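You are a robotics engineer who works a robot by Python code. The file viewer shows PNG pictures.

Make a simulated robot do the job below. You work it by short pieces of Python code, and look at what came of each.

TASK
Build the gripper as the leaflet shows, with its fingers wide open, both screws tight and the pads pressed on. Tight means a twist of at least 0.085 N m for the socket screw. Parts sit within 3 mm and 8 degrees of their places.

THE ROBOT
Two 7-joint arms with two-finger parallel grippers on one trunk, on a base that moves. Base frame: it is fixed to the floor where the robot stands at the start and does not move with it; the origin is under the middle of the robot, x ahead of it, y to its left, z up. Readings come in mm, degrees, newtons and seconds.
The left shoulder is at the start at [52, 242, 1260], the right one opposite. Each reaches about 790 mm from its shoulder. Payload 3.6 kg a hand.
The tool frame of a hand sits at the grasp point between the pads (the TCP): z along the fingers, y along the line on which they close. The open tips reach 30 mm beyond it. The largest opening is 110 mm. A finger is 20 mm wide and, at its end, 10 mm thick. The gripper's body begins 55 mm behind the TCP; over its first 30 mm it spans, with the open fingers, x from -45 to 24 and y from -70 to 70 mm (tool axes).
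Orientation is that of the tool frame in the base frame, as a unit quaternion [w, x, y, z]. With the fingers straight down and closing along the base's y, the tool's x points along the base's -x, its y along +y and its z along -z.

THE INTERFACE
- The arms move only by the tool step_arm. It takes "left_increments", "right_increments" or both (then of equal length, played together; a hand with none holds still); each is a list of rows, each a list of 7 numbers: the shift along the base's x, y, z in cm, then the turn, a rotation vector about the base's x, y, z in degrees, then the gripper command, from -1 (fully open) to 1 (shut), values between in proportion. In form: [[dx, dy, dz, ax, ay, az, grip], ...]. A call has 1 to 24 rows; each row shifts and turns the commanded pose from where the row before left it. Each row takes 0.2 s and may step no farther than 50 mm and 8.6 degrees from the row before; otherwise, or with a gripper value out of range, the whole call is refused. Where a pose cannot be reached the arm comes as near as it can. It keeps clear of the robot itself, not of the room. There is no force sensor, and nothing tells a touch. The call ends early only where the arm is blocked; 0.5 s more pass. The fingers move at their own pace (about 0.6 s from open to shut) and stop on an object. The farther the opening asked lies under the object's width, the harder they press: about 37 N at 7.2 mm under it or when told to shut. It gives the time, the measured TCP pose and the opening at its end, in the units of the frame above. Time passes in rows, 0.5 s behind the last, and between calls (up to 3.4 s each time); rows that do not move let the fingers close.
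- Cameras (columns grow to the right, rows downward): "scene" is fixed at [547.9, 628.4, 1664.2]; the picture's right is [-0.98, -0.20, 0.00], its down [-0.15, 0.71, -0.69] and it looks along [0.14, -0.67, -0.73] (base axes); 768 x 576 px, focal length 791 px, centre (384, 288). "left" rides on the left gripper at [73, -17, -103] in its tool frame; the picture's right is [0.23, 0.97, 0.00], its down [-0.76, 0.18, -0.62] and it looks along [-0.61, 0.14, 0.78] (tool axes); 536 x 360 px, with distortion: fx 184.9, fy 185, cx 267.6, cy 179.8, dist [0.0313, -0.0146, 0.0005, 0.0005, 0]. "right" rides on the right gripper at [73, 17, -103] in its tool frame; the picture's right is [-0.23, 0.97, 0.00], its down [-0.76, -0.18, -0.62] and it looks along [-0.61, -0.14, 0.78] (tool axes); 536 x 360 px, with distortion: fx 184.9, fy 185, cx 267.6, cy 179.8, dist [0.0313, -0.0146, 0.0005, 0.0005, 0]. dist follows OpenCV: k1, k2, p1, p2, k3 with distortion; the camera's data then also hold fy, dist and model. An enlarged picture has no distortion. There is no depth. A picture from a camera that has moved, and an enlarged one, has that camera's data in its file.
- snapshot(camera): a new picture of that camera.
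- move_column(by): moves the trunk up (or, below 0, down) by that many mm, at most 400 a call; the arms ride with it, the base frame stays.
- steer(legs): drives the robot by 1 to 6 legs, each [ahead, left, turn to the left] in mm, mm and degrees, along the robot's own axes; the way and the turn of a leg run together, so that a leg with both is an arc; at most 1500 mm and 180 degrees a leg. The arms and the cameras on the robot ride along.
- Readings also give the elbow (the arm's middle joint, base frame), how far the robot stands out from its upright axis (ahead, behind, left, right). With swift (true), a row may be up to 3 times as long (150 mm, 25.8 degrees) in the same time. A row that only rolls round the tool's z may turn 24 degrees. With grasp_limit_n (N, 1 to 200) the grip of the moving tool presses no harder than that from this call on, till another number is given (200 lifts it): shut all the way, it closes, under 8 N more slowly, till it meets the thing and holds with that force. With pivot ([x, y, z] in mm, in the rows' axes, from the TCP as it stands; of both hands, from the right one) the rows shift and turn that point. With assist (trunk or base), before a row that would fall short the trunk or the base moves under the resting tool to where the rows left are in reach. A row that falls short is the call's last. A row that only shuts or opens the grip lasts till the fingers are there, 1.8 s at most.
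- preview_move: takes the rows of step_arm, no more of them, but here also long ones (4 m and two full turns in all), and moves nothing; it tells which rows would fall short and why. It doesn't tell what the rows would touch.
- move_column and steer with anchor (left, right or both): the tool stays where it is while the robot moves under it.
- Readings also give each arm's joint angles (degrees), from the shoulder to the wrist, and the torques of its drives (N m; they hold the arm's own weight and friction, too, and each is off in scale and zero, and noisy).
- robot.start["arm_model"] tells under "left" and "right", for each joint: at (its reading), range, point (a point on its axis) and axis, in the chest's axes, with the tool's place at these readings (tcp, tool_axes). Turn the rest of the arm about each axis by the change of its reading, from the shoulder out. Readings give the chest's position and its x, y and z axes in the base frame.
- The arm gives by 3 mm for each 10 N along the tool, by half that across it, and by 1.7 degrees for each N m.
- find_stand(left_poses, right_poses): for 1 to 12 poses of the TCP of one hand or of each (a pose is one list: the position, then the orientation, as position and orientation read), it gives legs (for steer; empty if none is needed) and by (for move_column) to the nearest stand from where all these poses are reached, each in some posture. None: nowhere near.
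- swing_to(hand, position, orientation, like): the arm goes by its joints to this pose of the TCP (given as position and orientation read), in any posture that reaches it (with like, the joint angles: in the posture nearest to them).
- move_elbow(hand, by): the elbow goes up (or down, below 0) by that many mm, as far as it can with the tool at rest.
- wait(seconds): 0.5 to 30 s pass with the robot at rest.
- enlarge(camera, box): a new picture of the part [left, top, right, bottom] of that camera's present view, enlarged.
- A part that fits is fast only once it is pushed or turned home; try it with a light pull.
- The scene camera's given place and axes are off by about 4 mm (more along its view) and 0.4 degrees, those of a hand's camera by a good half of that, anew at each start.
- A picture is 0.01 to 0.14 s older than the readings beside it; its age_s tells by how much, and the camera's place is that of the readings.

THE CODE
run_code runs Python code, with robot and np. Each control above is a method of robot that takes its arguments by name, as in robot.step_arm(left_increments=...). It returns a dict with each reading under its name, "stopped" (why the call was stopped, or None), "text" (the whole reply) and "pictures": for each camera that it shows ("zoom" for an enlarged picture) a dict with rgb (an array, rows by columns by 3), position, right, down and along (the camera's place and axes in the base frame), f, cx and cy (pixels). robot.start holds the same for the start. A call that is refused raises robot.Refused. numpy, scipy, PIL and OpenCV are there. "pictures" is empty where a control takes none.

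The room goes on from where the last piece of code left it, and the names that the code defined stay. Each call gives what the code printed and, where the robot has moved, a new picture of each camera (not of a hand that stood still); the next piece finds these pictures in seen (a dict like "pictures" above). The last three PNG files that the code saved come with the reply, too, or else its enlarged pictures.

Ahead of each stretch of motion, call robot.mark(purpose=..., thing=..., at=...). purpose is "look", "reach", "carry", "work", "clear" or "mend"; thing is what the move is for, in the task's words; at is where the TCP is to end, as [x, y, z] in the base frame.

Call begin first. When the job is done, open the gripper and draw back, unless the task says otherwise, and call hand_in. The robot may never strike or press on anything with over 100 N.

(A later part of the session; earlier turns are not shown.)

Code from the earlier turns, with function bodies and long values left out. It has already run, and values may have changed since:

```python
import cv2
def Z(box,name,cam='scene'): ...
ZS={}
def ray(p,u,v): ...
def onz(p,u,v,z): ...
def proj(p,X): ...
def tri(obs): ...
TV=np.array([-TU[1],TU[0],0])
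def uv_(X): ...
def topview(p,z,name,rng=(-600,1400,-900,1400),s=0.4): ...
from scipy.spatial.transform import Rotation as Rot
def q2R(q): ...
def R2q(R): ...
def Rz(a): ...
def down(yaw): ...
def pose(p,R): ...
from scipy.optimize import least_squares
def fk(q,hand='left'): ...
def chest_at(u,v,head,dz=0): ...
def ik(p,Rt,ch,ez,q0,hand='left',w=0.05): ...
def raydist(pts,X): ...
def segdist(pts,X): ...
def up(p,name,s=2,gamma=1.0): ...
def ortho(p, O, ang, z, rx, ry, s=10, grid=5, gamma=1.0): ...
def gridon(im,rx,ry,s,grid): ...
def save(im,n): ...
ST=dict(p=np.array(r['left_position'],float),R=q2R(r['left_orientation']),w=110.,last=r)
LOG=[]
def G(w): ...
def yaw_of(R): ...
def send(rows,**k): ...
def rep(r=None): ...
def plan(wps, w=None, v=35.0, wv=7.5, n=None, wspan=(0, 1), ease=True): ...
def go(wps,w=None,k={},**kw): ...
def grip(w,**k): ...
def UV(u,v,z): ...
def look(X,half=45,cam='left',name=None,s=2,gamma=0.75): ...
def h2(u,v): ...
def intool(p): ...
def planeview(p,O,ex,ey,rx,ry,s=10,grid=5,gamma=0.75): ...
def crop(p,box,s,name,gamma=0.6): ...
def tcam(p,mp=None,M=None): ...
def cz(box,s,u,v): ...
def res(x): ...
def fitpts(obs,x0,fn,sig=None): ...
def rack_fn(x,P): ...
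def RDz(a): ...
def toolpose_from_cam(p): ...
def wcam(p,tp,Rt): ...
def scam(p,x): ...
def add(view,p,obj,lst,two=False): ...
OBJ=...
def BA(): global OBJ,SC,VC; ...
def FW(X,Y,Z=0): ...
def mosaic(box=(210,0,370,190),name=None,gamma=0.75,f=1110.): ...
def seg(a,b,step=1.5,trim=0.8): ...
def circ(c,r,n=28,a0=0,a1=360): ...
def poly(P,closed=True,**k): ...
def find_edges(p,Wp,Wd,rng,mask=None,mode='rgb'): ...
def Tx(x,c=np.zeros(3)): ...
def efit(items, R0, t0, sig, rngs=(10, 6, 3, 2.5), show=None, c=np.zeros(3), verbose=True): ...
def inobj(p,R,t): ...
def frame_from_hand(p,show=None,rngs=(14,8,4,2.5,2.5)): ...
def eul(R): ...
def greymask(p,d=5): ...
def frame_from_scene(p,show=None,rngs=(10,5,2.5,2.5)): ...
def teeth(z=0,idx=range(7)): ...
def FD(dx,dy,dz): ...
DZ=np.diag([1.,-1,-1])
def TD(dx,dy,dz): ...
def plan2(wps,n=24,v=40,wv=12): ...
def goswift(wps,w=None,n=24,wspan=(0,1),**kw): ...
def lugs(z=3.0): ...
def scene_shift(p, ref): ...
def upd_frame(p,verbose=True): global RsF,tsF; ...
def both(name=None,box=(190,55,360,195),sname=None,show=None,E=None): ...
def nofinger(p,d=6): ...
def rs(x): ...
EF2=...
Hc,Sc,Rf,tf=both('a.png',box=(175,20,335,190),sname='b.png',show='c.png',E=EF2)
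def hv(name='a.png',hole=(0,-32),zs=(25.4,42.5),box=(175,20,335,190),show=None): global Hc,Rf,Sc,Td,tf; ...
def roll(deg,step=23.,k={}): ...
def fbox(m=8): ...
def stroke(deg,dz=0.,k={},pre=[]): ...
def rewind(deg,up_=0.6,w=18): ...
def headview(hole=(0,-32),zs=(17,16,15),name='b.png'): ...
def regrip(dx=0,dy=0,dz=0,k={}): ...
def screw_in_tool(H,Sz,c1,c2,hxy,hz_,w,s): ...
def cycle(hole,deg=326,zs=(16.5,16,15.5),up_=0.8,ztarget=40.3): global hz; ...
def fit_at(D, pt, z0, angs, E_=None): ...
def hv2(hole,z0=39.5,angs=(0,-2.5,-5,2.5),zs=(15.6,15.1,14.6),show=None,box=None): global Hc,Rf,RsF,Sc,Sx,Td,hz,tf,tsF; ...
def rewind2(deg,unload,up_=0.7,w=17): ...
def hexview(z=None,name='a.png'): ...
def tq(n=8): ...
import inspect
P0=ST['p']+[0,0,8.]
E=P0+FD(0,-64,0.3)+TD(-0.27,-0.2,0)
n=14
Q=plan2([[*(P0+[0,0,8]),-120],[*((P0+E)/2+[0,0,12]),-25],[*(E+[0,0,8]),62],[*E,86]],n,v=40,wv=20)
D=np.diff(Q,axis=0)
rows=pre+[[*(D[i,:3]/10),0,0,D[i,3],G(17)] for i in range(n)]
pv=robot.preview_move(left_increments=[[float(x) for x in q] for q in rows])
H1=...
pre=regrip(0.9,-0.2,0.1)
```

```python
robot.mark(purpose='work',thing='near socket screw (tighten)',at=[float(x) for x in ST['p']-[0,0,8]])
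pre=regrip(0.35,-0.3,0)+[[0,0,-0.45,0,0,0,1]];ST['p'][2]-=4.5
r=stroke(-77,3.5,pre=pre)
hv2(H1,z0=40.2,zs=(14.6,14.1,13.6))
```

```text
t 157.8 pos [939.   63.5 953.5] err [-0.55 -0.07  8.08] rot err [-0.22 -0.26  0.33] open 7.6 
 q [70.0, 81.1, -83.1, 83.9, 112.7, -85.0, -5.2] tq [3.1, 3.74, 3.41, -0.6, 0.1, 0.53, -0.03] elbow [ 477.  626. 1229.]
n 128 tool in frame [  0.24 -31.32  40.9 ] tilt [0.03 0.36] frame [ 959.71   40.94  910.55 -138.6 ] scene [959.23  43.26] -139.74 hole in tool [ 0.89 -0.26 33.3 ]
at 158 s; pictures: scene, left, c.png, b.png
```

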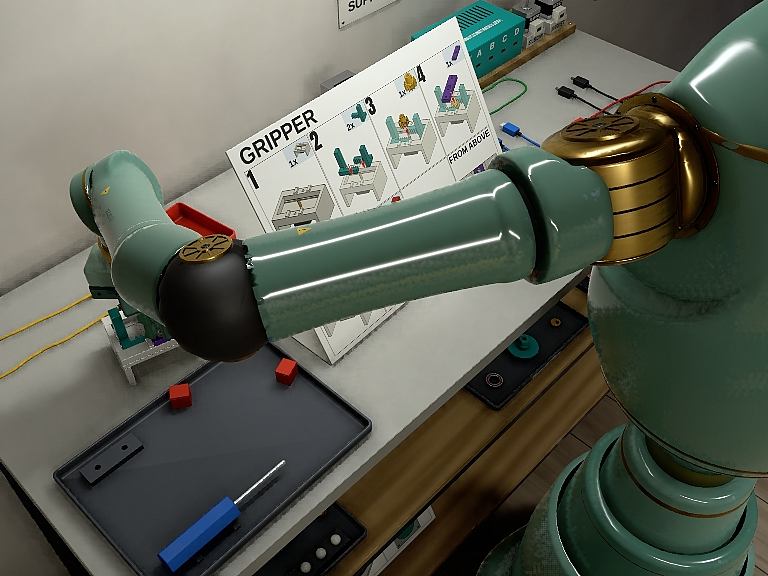

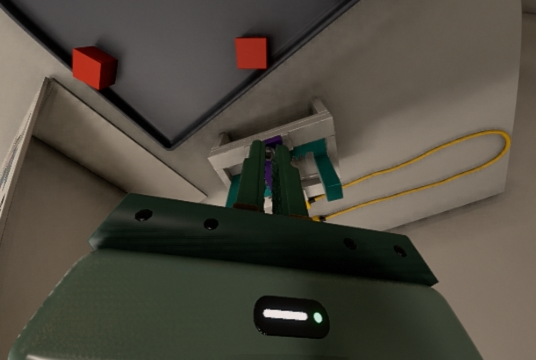

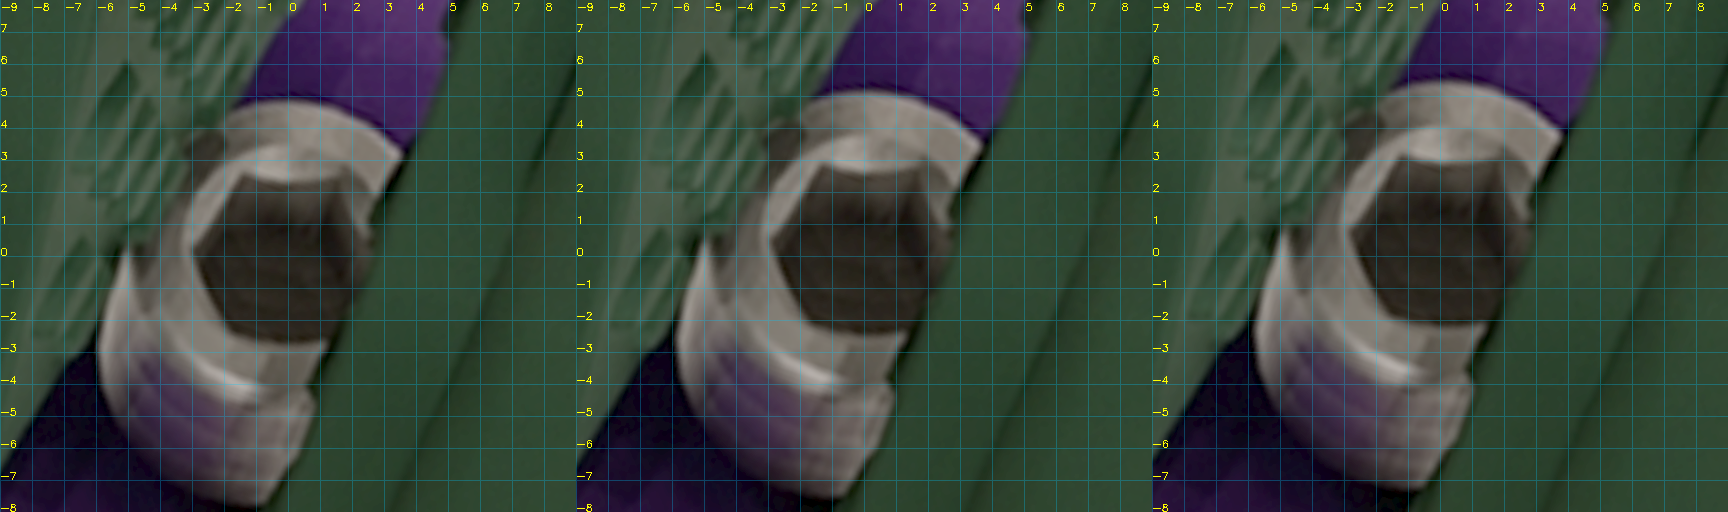

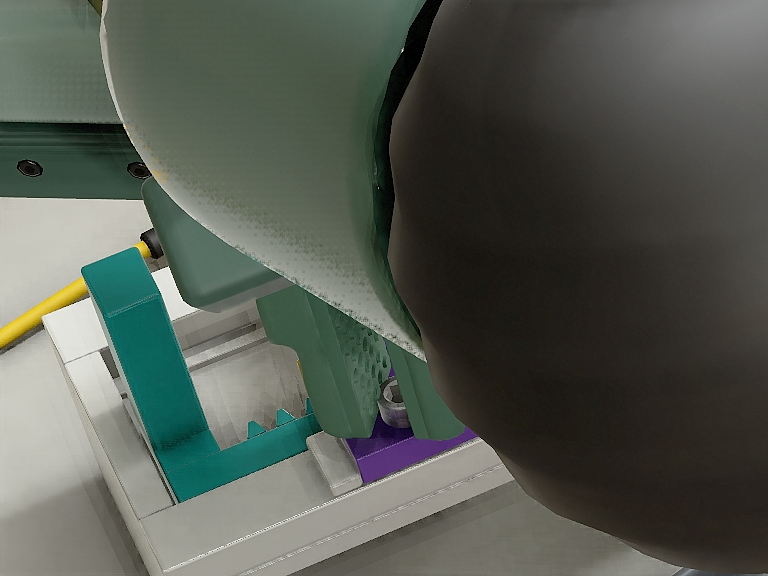

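```python
r=roll(-46)
hv2(H1,z0=40.2,zs=(14.6,14.1,13.6))
```

```text
t 158.8 pos [939.   63.3 953.4] err [-0.55 -0.27  7.98] rot err [-0.21 -0.36  0.13] open 7.4 
 q [71.9, 81.1, -85.3, 84.2, 112.5, -84.6, -51.2] tq [3.29, 3.51, 3.53, 0.03, 0.55, 0.44, -0.1] elbow [ 476.  626. 1232.]
n 136 tool in frame [  0.47 -32.38  41.26] tilt [0.03 0.5 ] frame [ 960.41   39.81  910.55 -137.59] scene [959.87  40.95] -137.41 hole in tool [ 0.47  0.17 33.66]
at 159 s; pictures: scene, left, c.png, b.png
```

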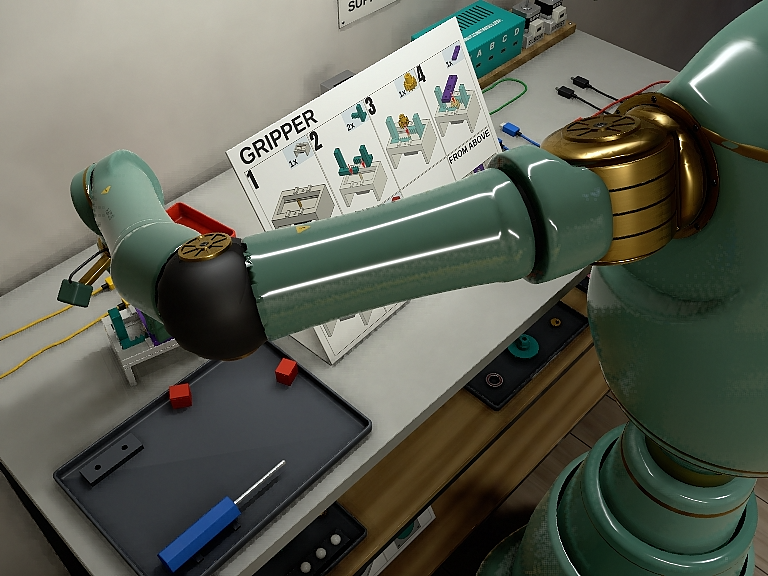

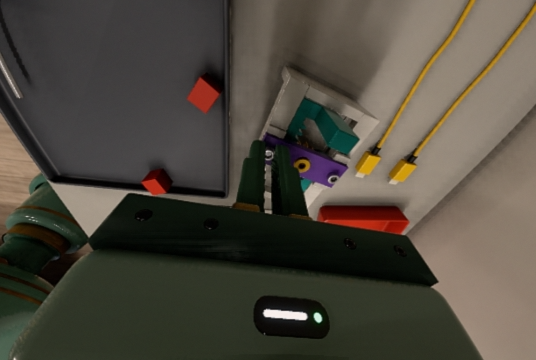

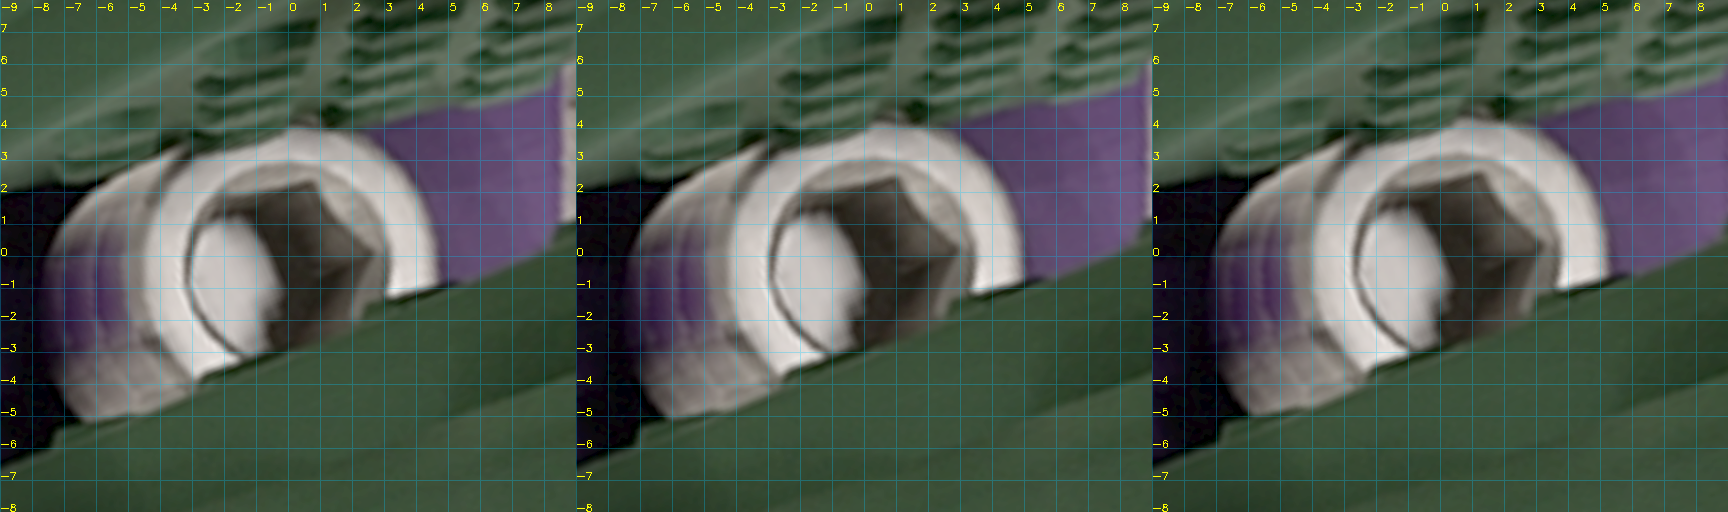

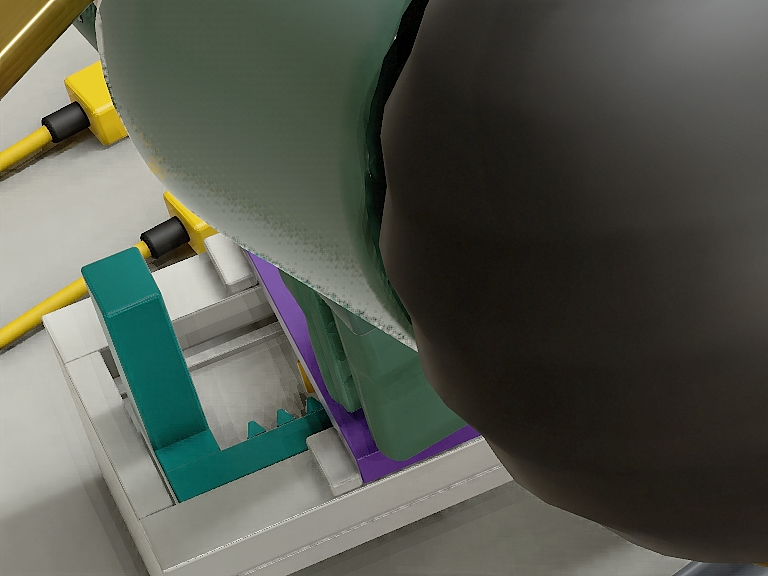

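```python
r=roll(-30)
hv2(H1,z0=40.6,zs=(14.6,14.1,13.6))
```

```text
t 159.6 pos [939.   63.3 953.4] err [-0.55 -0.27  7.98] rot err [-0.16 -0.38  0.54] open 7.6 
 q [69.8, 81.0, -82.9, 84.1, 112.4, -85.1, -80.8] tq [3.51, 3.93, 3.71, -0.33, 0.6, 0.35, -0.1] elbow [ 477.  627. 1232.]
n 148 tool in frame [  0.4  -32.19  40.9 ] tilt [0.1  0.22] frame [ 961.19   41.38  910.55 -137.92] scene [959.27  43.21] -139.74 hole in tool [ 0.45 -0.09 33.3 ]
at 160 s; pictures: scene, left, c.png, b.png
```

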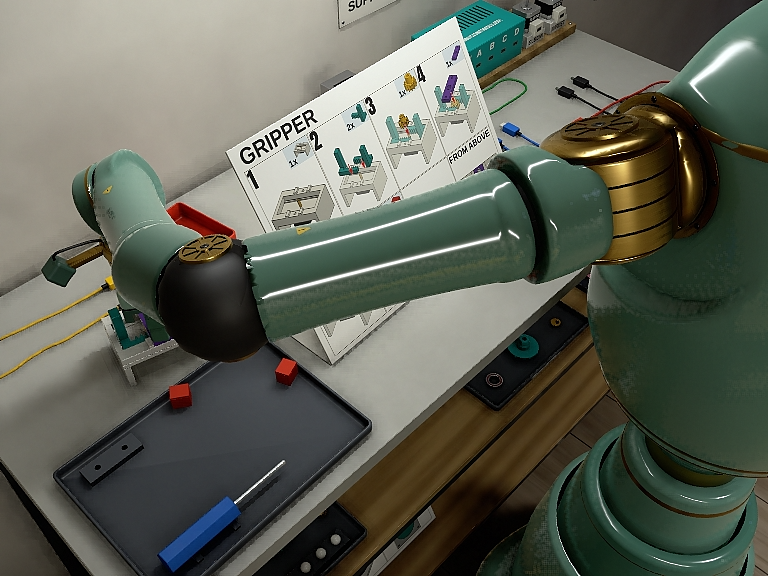

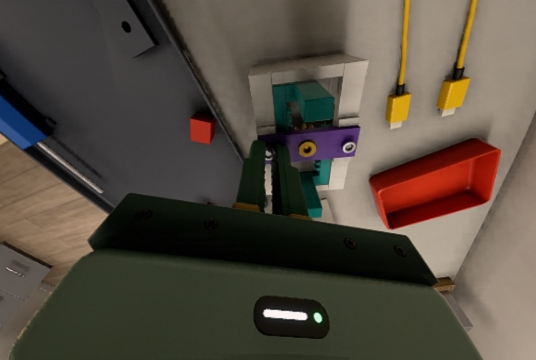

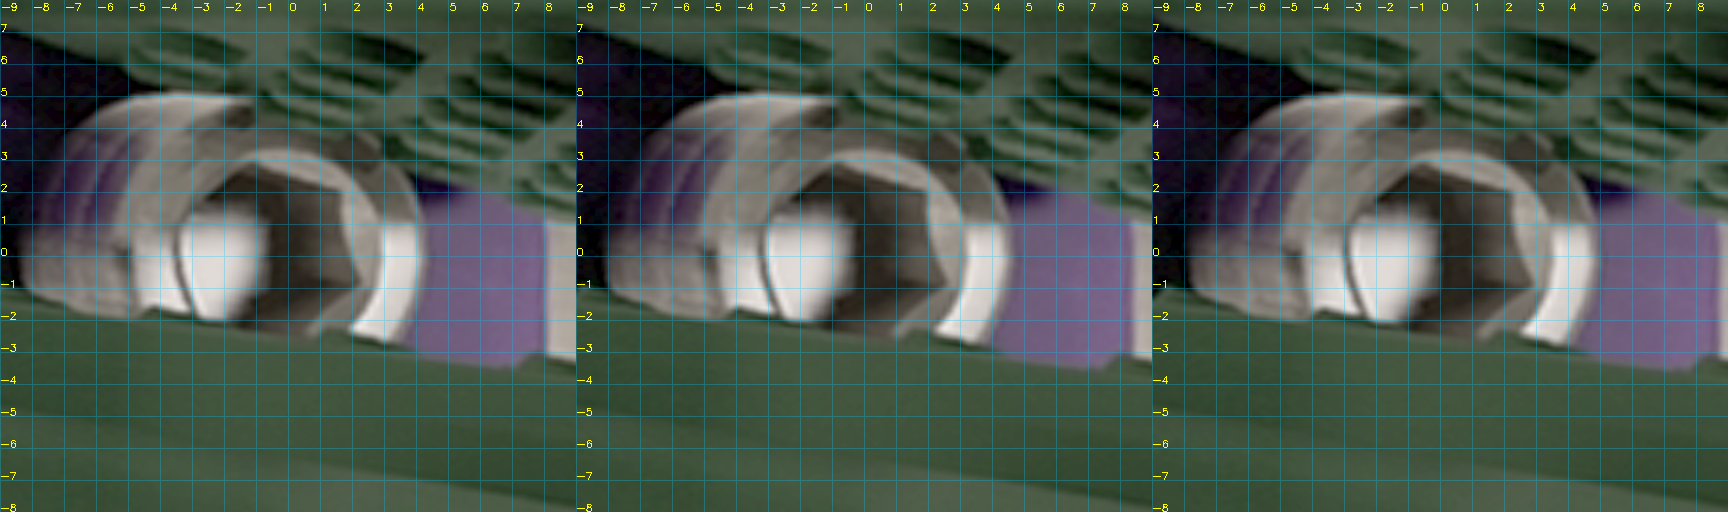

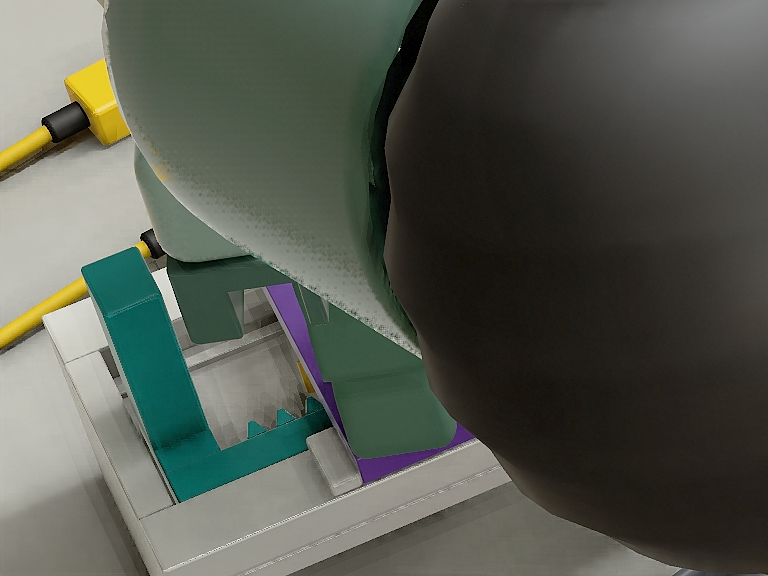

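```python
r=roll(-23)
hv2(H1,z0=40.6,zs=(14.6,14.1,13.6))
```

```text
t 160.3 pos [939.   63.2 953.3] err [-0.55 -0.37  7.88] rot err [ 0.11 -0.34  0.23] open 7.6 
 q [68.2, 80.9, -81.0, 84.1, 112.3, -85.6, -103.7] tq [4.62, 3.52, 3.82, -0.44, 0.6, 0.31, -0.14] elbow [ 477.  625. 1231.]
n 162 tool in frame [  0.28 -32.48  40.87] tilt [0.2  0.37] frame [ 961.31   40.94  910.55 -137.7 ] scene [959.31  43.03] -139.61 hole in tool [ 0.47 -0.08 33.27]
at 160 s; pictures: scene, left, c.png, b.png
```

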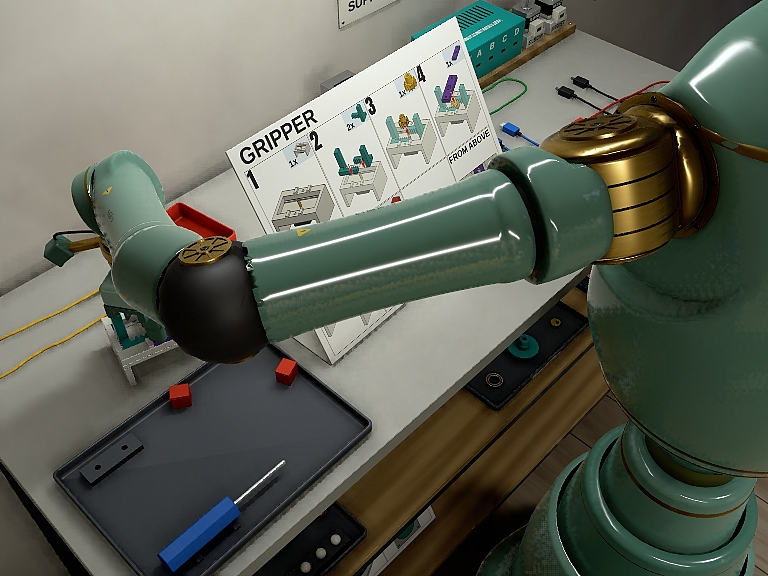

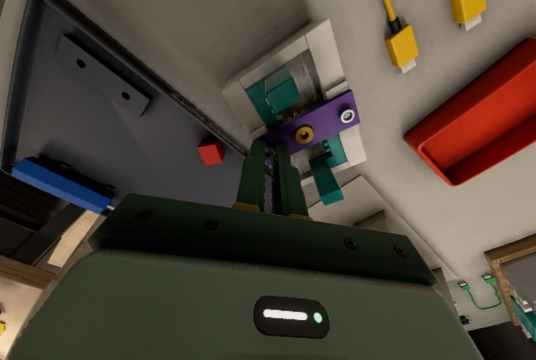

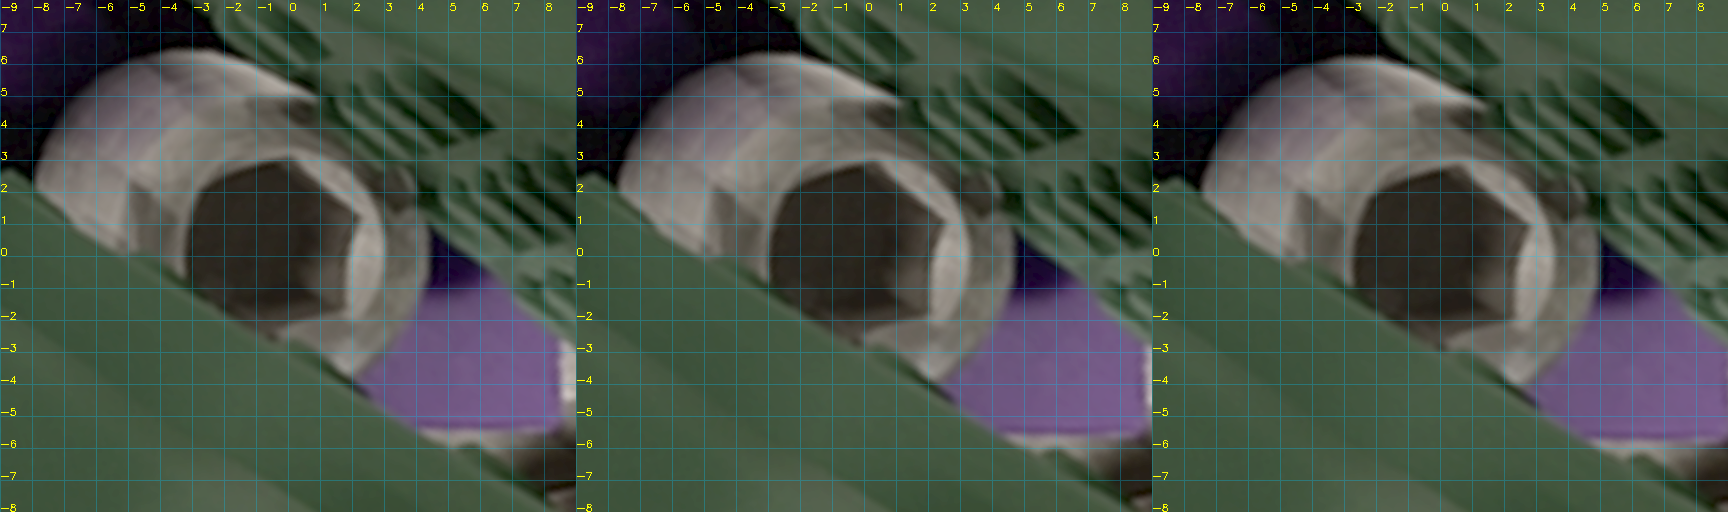

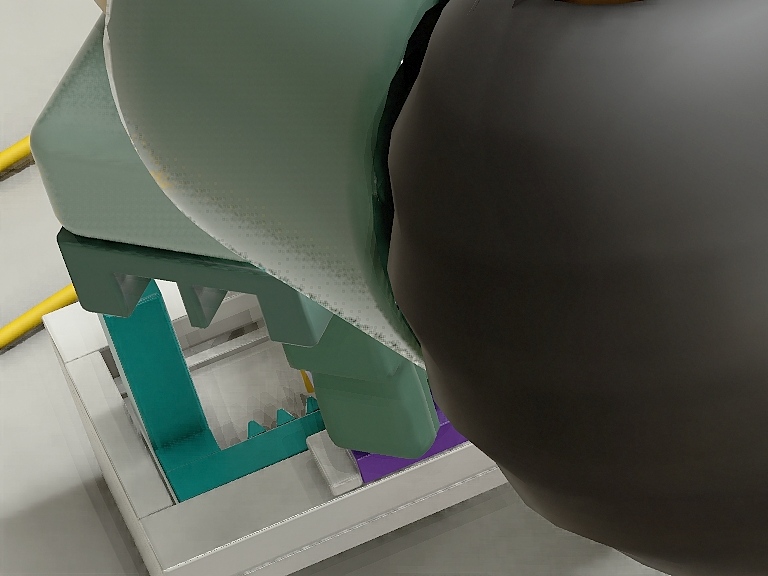

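```python
r=roll(-20)
hv2(H1,z0=40.6,zs=(14.6,14.1,13.6))
```

```text
t 160.9 pos [938.9  63.3 953.3] err [-0.65 -0.27  7.88] rot err [-0.08 -0.45  0.42] open 7.6 
 q [66.8, 81.0, -79.5, 84.3, 111.9, -85.4, -123.5] tq [3.78, 4.2, 4.1, -0.09, 0.26, 0.3, -0.17] elbow [ 476.  625. 1230.]
n 170 tool in frame [  0.51 -32.64  40.76] tilt [-0.07  0.31] frame [ 960.98   40.68  910.55 -137.95] scene [959.35  42.96] -139.60 hole in tool [ 0.62 -0.2  33.17]
at 161 s; pictures: scene, left, c.png, b.png
```

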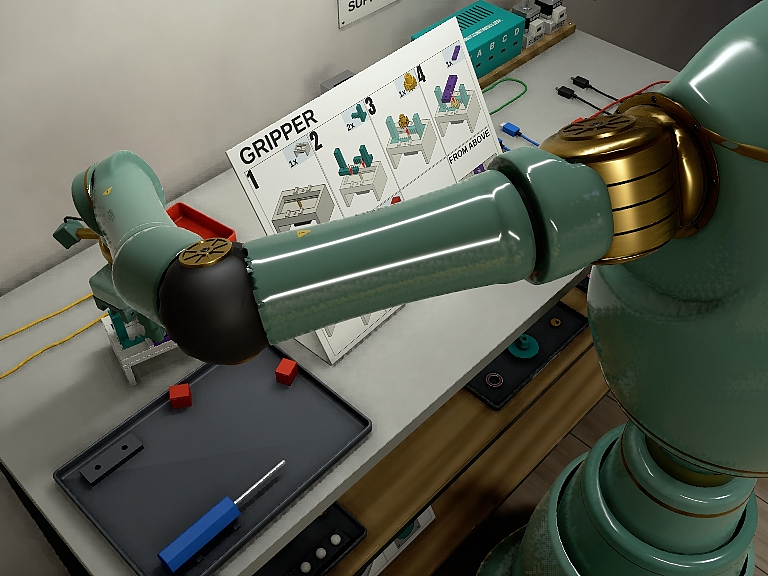

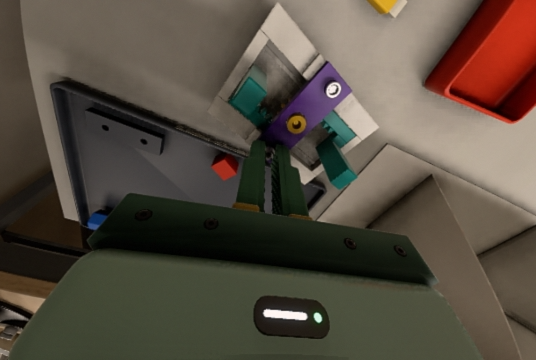

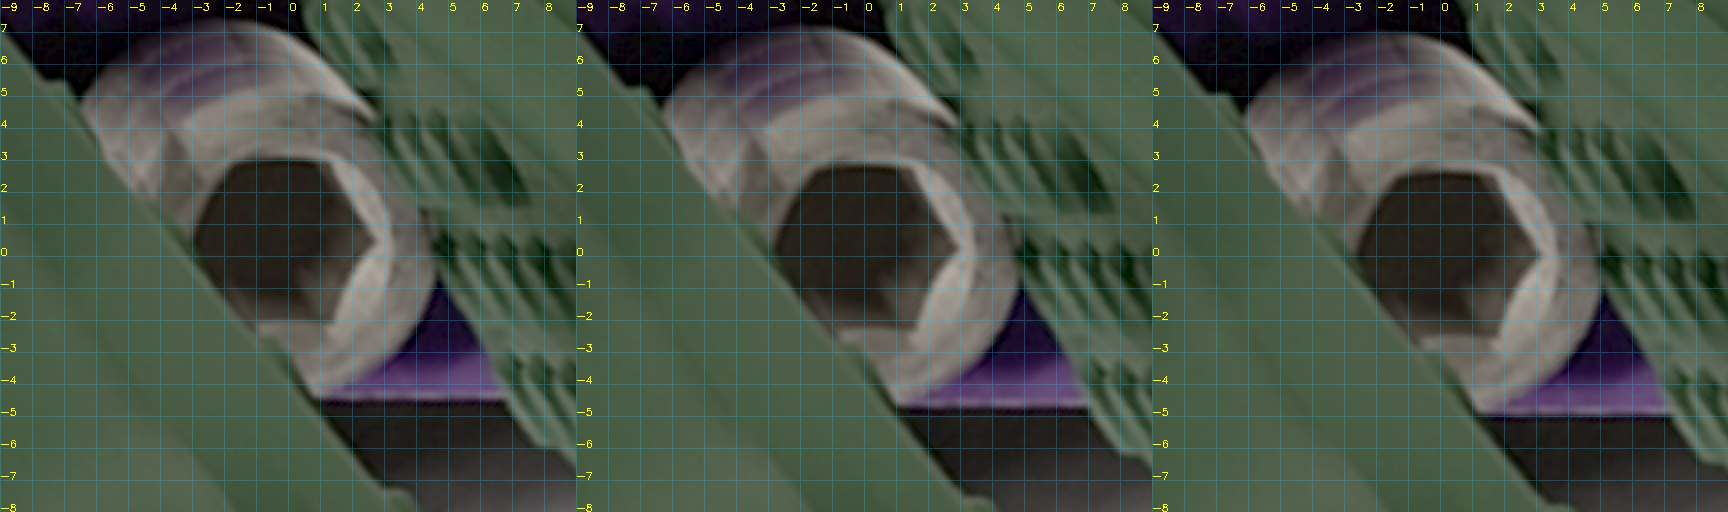

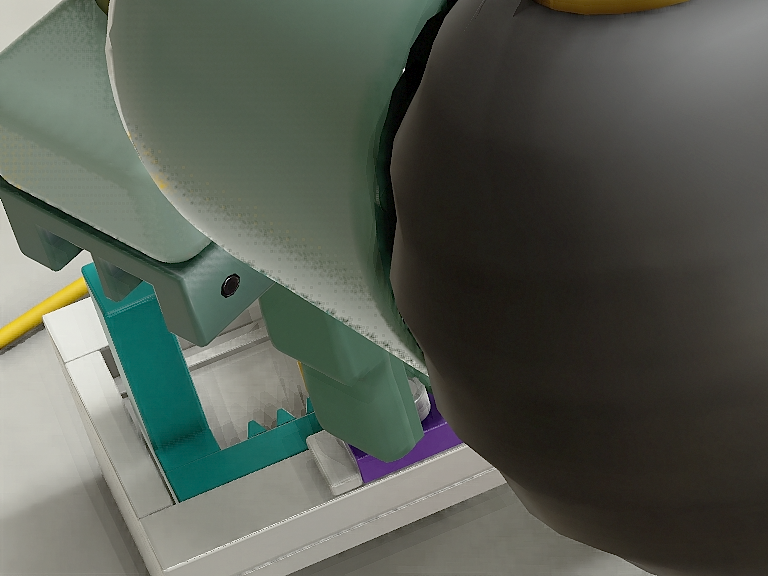

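```python
SP={}
base=robot.snapshot(camera='scene')['pictures']['scene']
for n,(u,v) in dict(pad2=(180,396),pad1=(286,372)).items():
    SP[n]=robot.enlarge(camera='scene',box=[u-40,v-30,u+40,v+30])['pictures']['zoom']
save(np.hstack([(255*(SP[n]['rgb']/255.)**0.7).astype('u1') for n in SP]),'a.png')
hp=look(OBJ['pad2'][:3],half=45,name='b.png')
for k in ('l2','l3','L0','L1'): print(k,ZS[k]['rgb'].shape)
save(np.vstack([np.hstack([cv2.resize(ZS[k]['rgb'],(768,576)) for k in ks]) for ks in(('l2','l3'),('L0','L1'))]),'c.png')
print(SC)
```

```text
l2 (576, 768, 3)
l3 (576, 768, 3)
L0 (357, 536, 3)
L1 (357, 536, 3)
[-4.56 -0.27  1.86 -0.33  0.06 -0.06]
at 161 s; pictures: a.png, b.png, c.png
```

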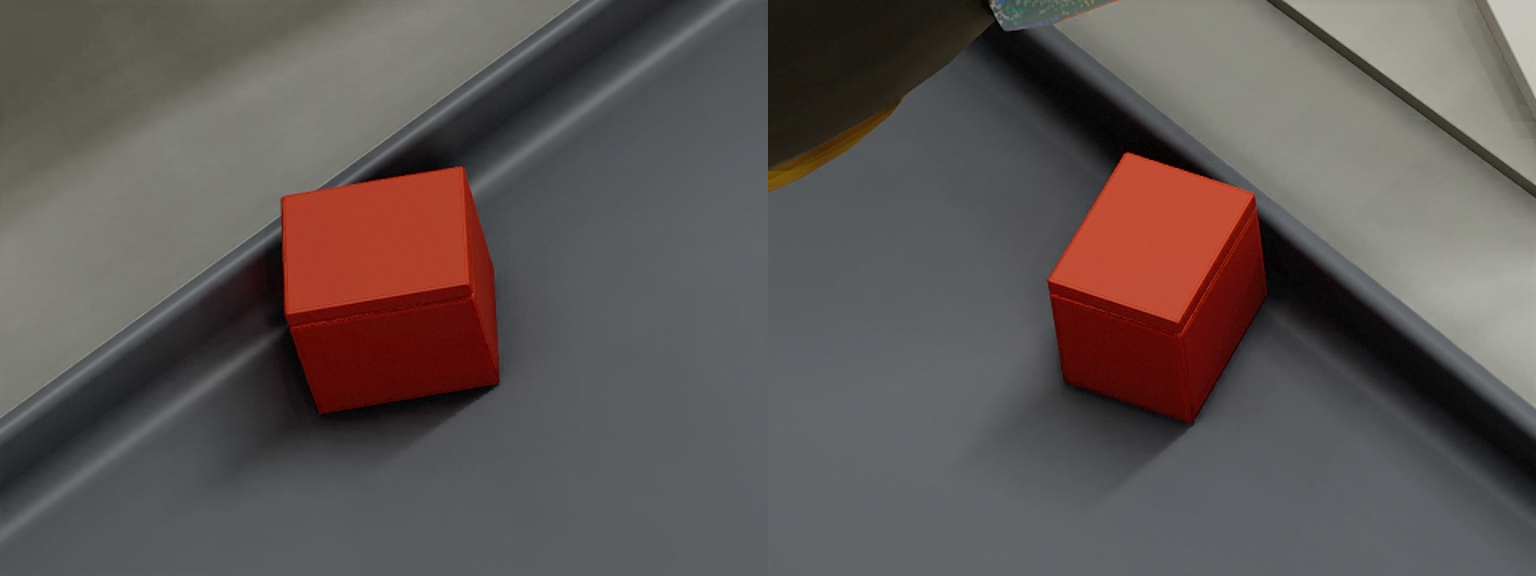

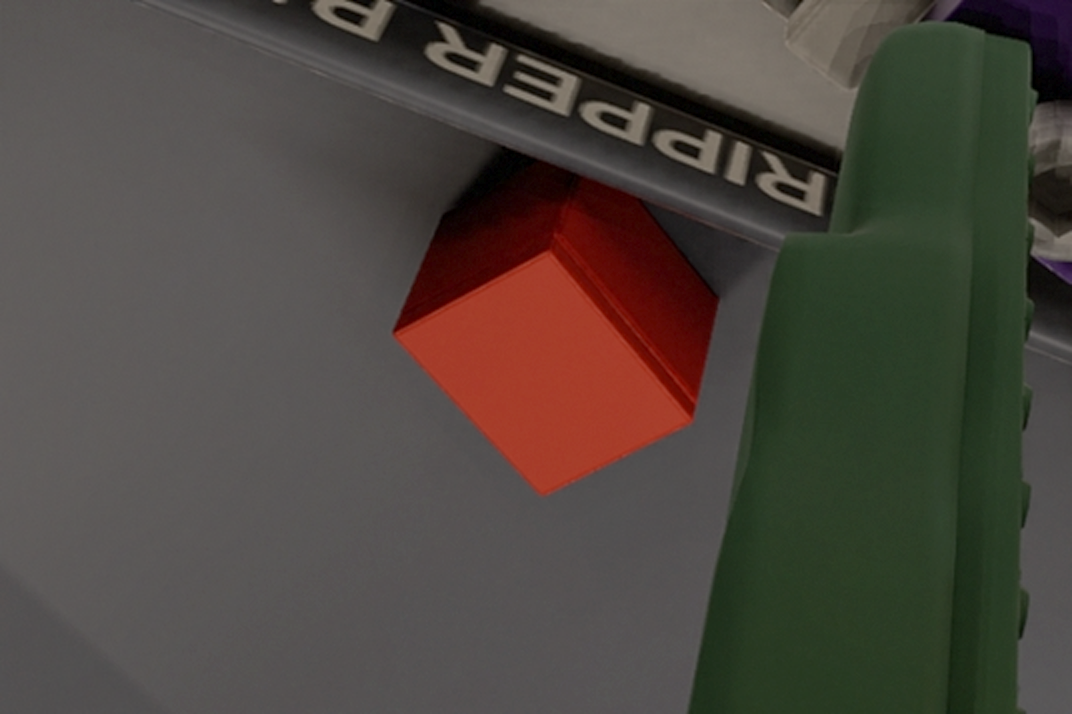

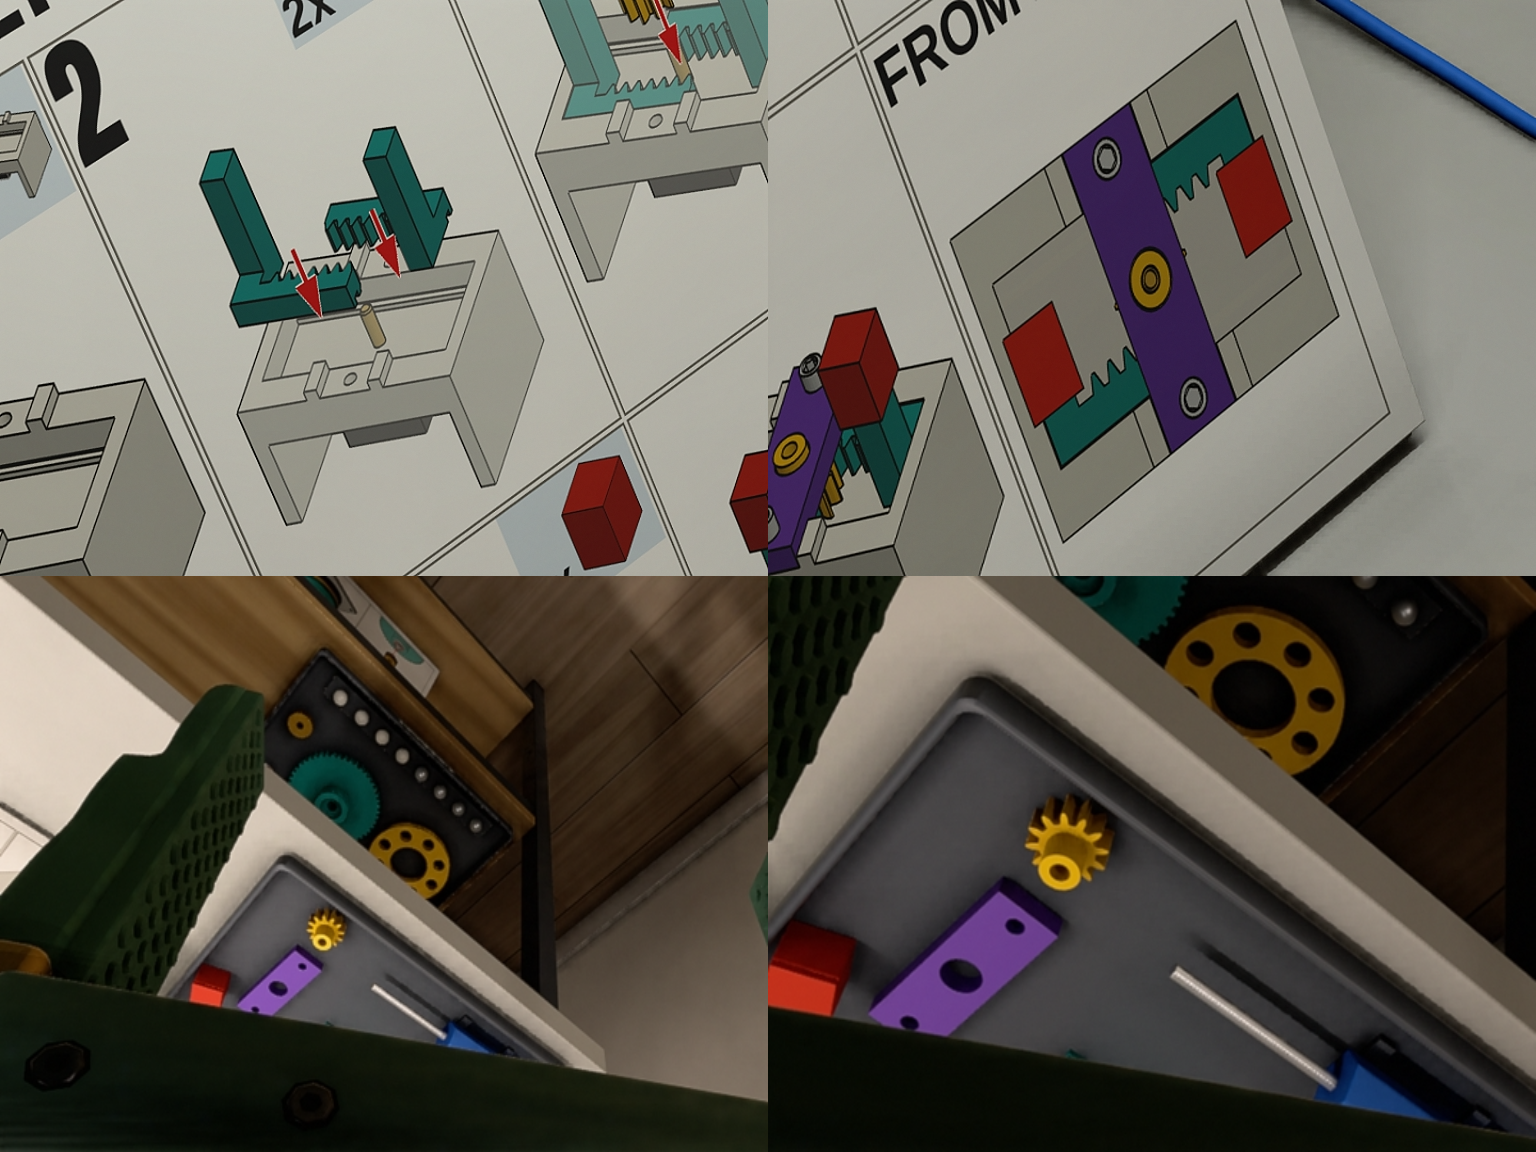

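```python
def boxc(x,y,z,ang,a,b,h):
    c=np.array([[-1,-1],[1,-1],[1,1],[-1,1]])*[a/2,b/2]
    T=np.c_[c,np.zeros(4)]@Rz(ang).T+[x,y,z];return T,T-[0,0,h]
obs={'pad2':([(283,197),(464,167),(469,286),(287,314)],{3:(321,413),2:(499,383)}),
     'pad1':([(360,153),(487,196),(411,323),(281,280)],{3:(296,383),2:(426,424),1:(499,296)})}
for n,(top,bot) in obs.items():
    p=scam(SP[n],SC);best=None
    for sgn in(1,-1):
      for a0 in (0,90,180,270):
        def res(x):
            T,B=boxc(x[0],x[1],863+x[5],x[2],x[3],x[4],x[5]);
            if sgn<0: T=T[::-1];B=B[::-1]
            return np.r_[(proj(p,T)-top).ravel(),(proj(p,B[list(bot)])-list(bot.values())).ravel()]
        s=least_squares(res,[*OBJ[n][:2],a0,20,20,21],bounds=([0,-500,-720,5,5,5],[2000,500,720,50,50,50]))
        if best is None or s.cost<best.cost-1e-6: best=s
    print(n,best.x,np.abs(best.fun).max())
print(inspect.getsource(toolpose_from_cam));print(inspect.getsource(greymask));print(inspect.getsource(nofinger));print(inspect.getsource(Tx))
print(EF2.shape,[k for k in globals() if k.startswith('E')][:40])
```

```text
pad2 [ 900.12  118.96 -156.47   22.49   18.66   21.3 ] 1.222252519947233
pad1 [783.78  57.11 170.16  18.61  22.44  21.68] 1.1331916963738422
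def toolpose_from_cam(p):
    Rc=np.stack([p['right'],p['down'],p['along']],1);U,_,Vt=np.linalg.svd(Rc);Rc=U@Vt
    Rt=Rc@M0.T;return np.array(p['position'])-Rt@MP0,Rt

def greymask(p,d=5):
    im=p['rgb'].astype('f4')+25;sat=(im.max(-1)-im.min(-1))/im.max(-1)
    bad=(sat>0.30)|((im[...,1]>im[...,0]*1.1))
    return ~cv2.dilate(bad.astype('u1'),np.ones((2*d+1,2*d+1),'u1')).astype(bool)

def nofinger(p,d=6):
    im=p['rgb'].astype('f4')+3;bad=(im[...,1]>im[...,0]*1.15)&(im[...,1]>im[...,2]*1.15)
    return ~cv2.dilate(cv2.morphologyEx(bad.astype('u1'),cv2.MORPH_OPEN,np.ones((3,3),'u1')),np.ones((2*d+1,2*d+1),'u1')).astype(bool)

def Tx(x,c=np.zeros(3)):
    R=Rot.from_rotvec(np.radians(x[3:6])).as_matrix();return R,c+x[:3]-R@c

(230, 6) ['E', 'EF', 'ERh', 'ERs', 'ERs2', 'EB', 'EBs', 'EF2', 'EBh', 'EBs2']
at 161 s; pictures: none, as the robot has not moved
```

```python
def plane(p,a,b):
    def ray(q):
        d=np.array(p['along'])+np.array(p['right'])*(q[0]-p['cx'])/p['f']+np.array(p['down'])*(q[1]-p['cy'])/p['f'];return d
    n=np.cross(ray(a),ray(b));n/=np.linalg.norm(n);return n,n@np.array(p['position'])
n1,d1=plane(scam(SP['pad2'],SC),(0,428),(598,0));n2,d2=plane(hp,(190/2,0),(780/2,228/2))
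for v in (580,600,620):
    X=np.linalg.solve(np.array([n1,n2,[TV[0],TV[1],0]]),[d1,d2,v]);print(uv_(X))
print('pad2 uv',uv_(np.array([900.1,119,884.3])))
# hand outline on scene pictures
def drawbox(im,p,tp,Rt,x,y,z,col):
    C=np.array([[a,b,c] for a in x for b in y for c in z],float)@Rt.T+tp;q=proj(p,C)
    for i in range(8):
        for j in range(i):
            if bin(i^j).count('1')==1: cv2.line(im,tuple(q[i].astype(int)),tuple(q[j].astype(int)),col,1,cv2.LINE_AA)
ims=[]
sel=[r for r in LOG if r['pictures'] and 'scene' in r['pictures']]
for r in sel:
    R=q2R(r['left_orientation']);print('%.0f:%.0f(%.0f,%.0f)'%(r['t'],np.degrees(np.arctan2(R[1,0],R[0,0])),*r['left_position'][:2]),end='  ')
print(len(sel),len(LOG))
```

```text
[702.99 580.   873.64]
[702.29 600.   873.74]
[701.58 620.   873.84]
pad2 uv [684.08 596.97 884.3 ]
0 77
at 161 s; pictures: none, as the robot has not moved
```

```python
OBJ['frame']=np.array([960.3,40.7,910.55,-137.8])
OBJ['pad2']=np.array([900.1,119.0,884.3,113.5]);OBJ['pad1']=np.array([783.8,57.1,884.5,-9.8])
OFF=np.array([0.8,-0.8,2.1])
def gopre(pre,wps,w,**kw):
    rows,E,w=plan(wps,w,**kw)
    r=send(pre+rows);ST['p']=E[:3].copy();ST['R']=Rz(E[3]-ST['yaw'])@ST['R'];ST['yaw']=E[3];ST['w']=w;rep();return r
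robot.mark(purpose='reach',thing='red pad (nearer one)',at=[900.1,119.0,906.])
ST['p'][2]+=8;ST['w']=20;P0=ST['p'].copy()
E=np.array([900.1,119.0,926.])+OFF
r=gopre([[0,0,0.8,0,0,0,1],[0,0,0,0,0,0,G(20)]],[[*(P0+[0,0,8]),-197],[*(P0[:2]*0.35+E[:2]*0.65),P0[2]+8,-175],[*(E+[0,0,14]),-160],[*E,-156.5]],28,v=22,wspan=(0.2,0.6))
D=mosaic((215,90,335,200),'a.png')
Sx=robot.enlarge(camera='scene',box=[130,340,250,430])['pictures']['zoom'];up(Sx,'b.png',1,0.7)
```

```text
t 163.4 pos [898.7 118.  927.5] err [-2.2 -0.2 -0.6] rot err [ 0.02 -0.11  0.04] open 28.0 
 q [60.5, 90.8, -82.9, 94.3, 108.8, -73.8, -84.0] tq [6.32, 9.68, 7.73, -1.05, -0.02, -0.02, 0.03] elbow [ 432.  647. 1252.]
at 163 s; pictures: scene, left, a.png, b.png
```

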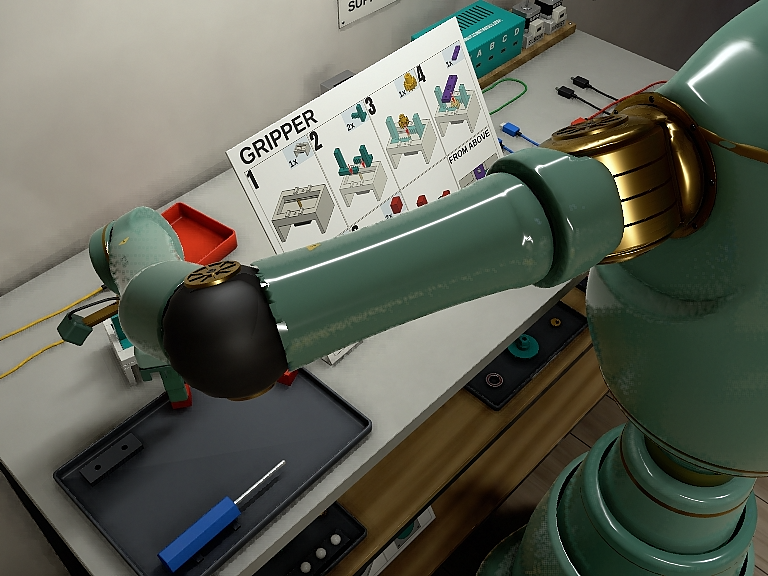

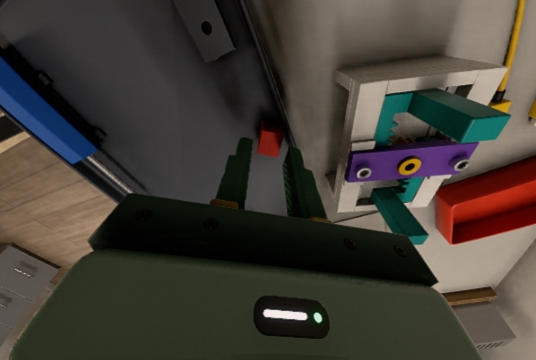

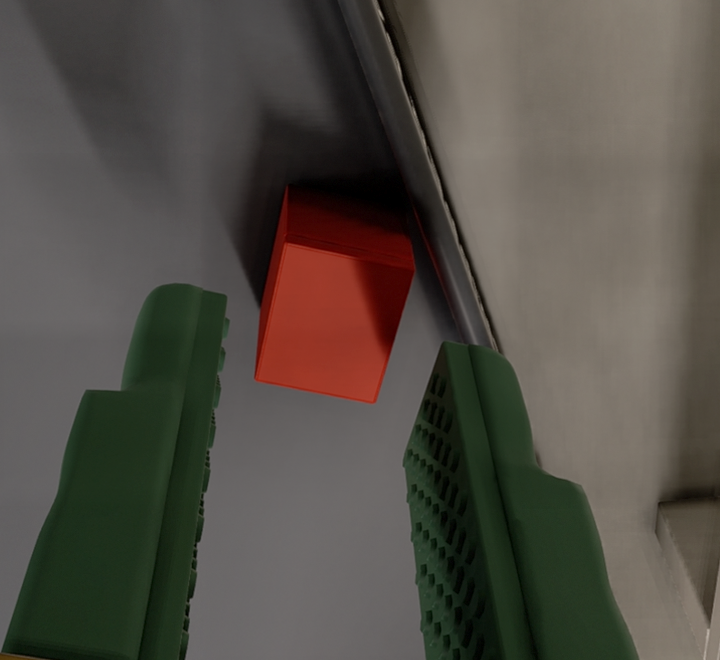

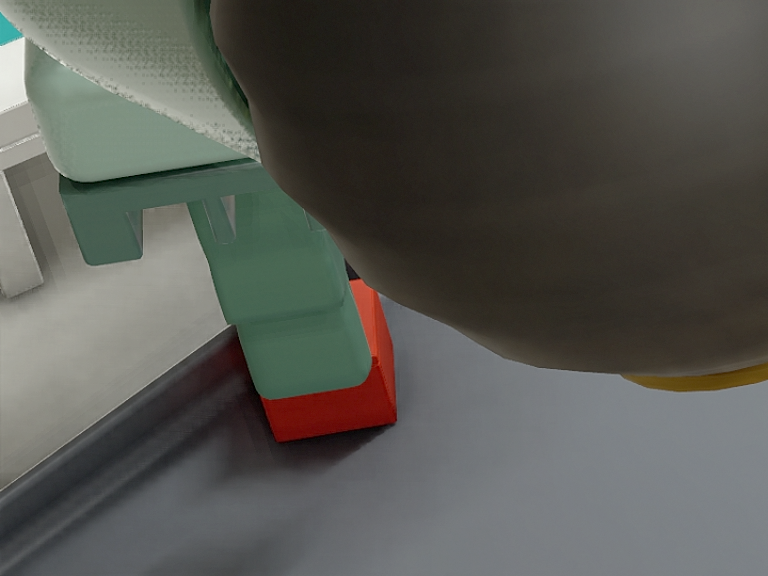

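```python
PA,PB,PH=22.5,18.6,21.4
def boxedges(lo,hi,cam,step=1.0,skip=()):
    lo=np.array(lo,float);hi=np.array(hi,float);vis=lambda ax,s:(cam[ax]>hi[ax]+0.0) if s else (cam[ax]<lo[ax]-0.0)
    out=[]
    for ax in range(3):
        a,b=[i for i in range(3) if i!=ax]
        for sa in(0,1):
            for sb in(0,1):
                if vis(a,sa) or vis(b,sb):
                    if (a==2 and (2,sa) in skip) or (b==2 and (2,sb) in skip): continue
                    p=np.zeros(3);p[a]=(lo,hi)[sa][a];p[b]=(lo,hi)[sb][b];q=p.copy();p[ax]=lo[ax];q[ax]=hi[ax];out.append(seg(p,q,step=step,trim=1.2))
    return np.vstack(out)
def padfit(D,t0,R0=None,sig=(3,3,1,.3,.3,3),show='a.png',rngs=(14,8,4,2.5),mode='chroma'):
    T=tcam(D);R0=DZ if R0 is None else R0;t0=np.array(t0,float)
    E_=boxedges([-PA/2,-PB/2,-PH],[PA/2,PB/2,0],R0.T@(T['position']-t0))
    R,t=efit([(T,E_,nofinger(D),mode)],R0,t0,sig,rngs,show=[show]);print('pad top in tool',t,'rot',np.degrees(Rot.from_matrix(R@DZ.T).as_rotvec()));return R,t
print(DZ)
Rp,tpd=padfit(D,[0,0,41.7])
D2=mosaic((300,30,520,250))
tp,Rt=toolpose_from_cam(D2)
R0=Rt.T@Rz(OBJ['frame'][3]);t0=Rt.T@(OBJ['frame'][:3]-tp)
Rf,tf=efit([(tcam(D2),EF2,greymask(D2),'rgb')],R0,t0,[3,3,3,.3,.3,2],(18,10,5,2.5,2.5),show=['b.png'])
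print('tool in frame',-Rf.T@tf,'tilt',np.degrees(Rf.T[:2,2]),'cmd-z',ST['p'][2]-910.55-(-Rf.T@tf)[2]); ZS['T']=D2;TF_T=(Rf,tf)
```

```text
[[ 1.  0.  0.]
 [ 0. -1.  0.]
 [ 0.  0. -1.]]
  fit dx [ 1.   -0.85  1.07  0.15 -0.05  2.46] n 115 med|e| 0.76 sd [0.26 0.07 0.56 0.2  0.3  0.25]
pad top in tool [ 1.    0.85 40.63] rot [ 0.15  0.05 -2.46]
  fit dx [-1.54 -0.27 -1.02 -0.13  0.45  0.79] n 183 med|e| 0.24 sd [0.04 0.06 0.09 0.07 0.06 0.04]
tool in frame [ -7.77 -99.56  16.39] tilt [0.37 0.12] cmd-z 1.1610667653018751
at 163 s; pictures: a.png, b.png
```

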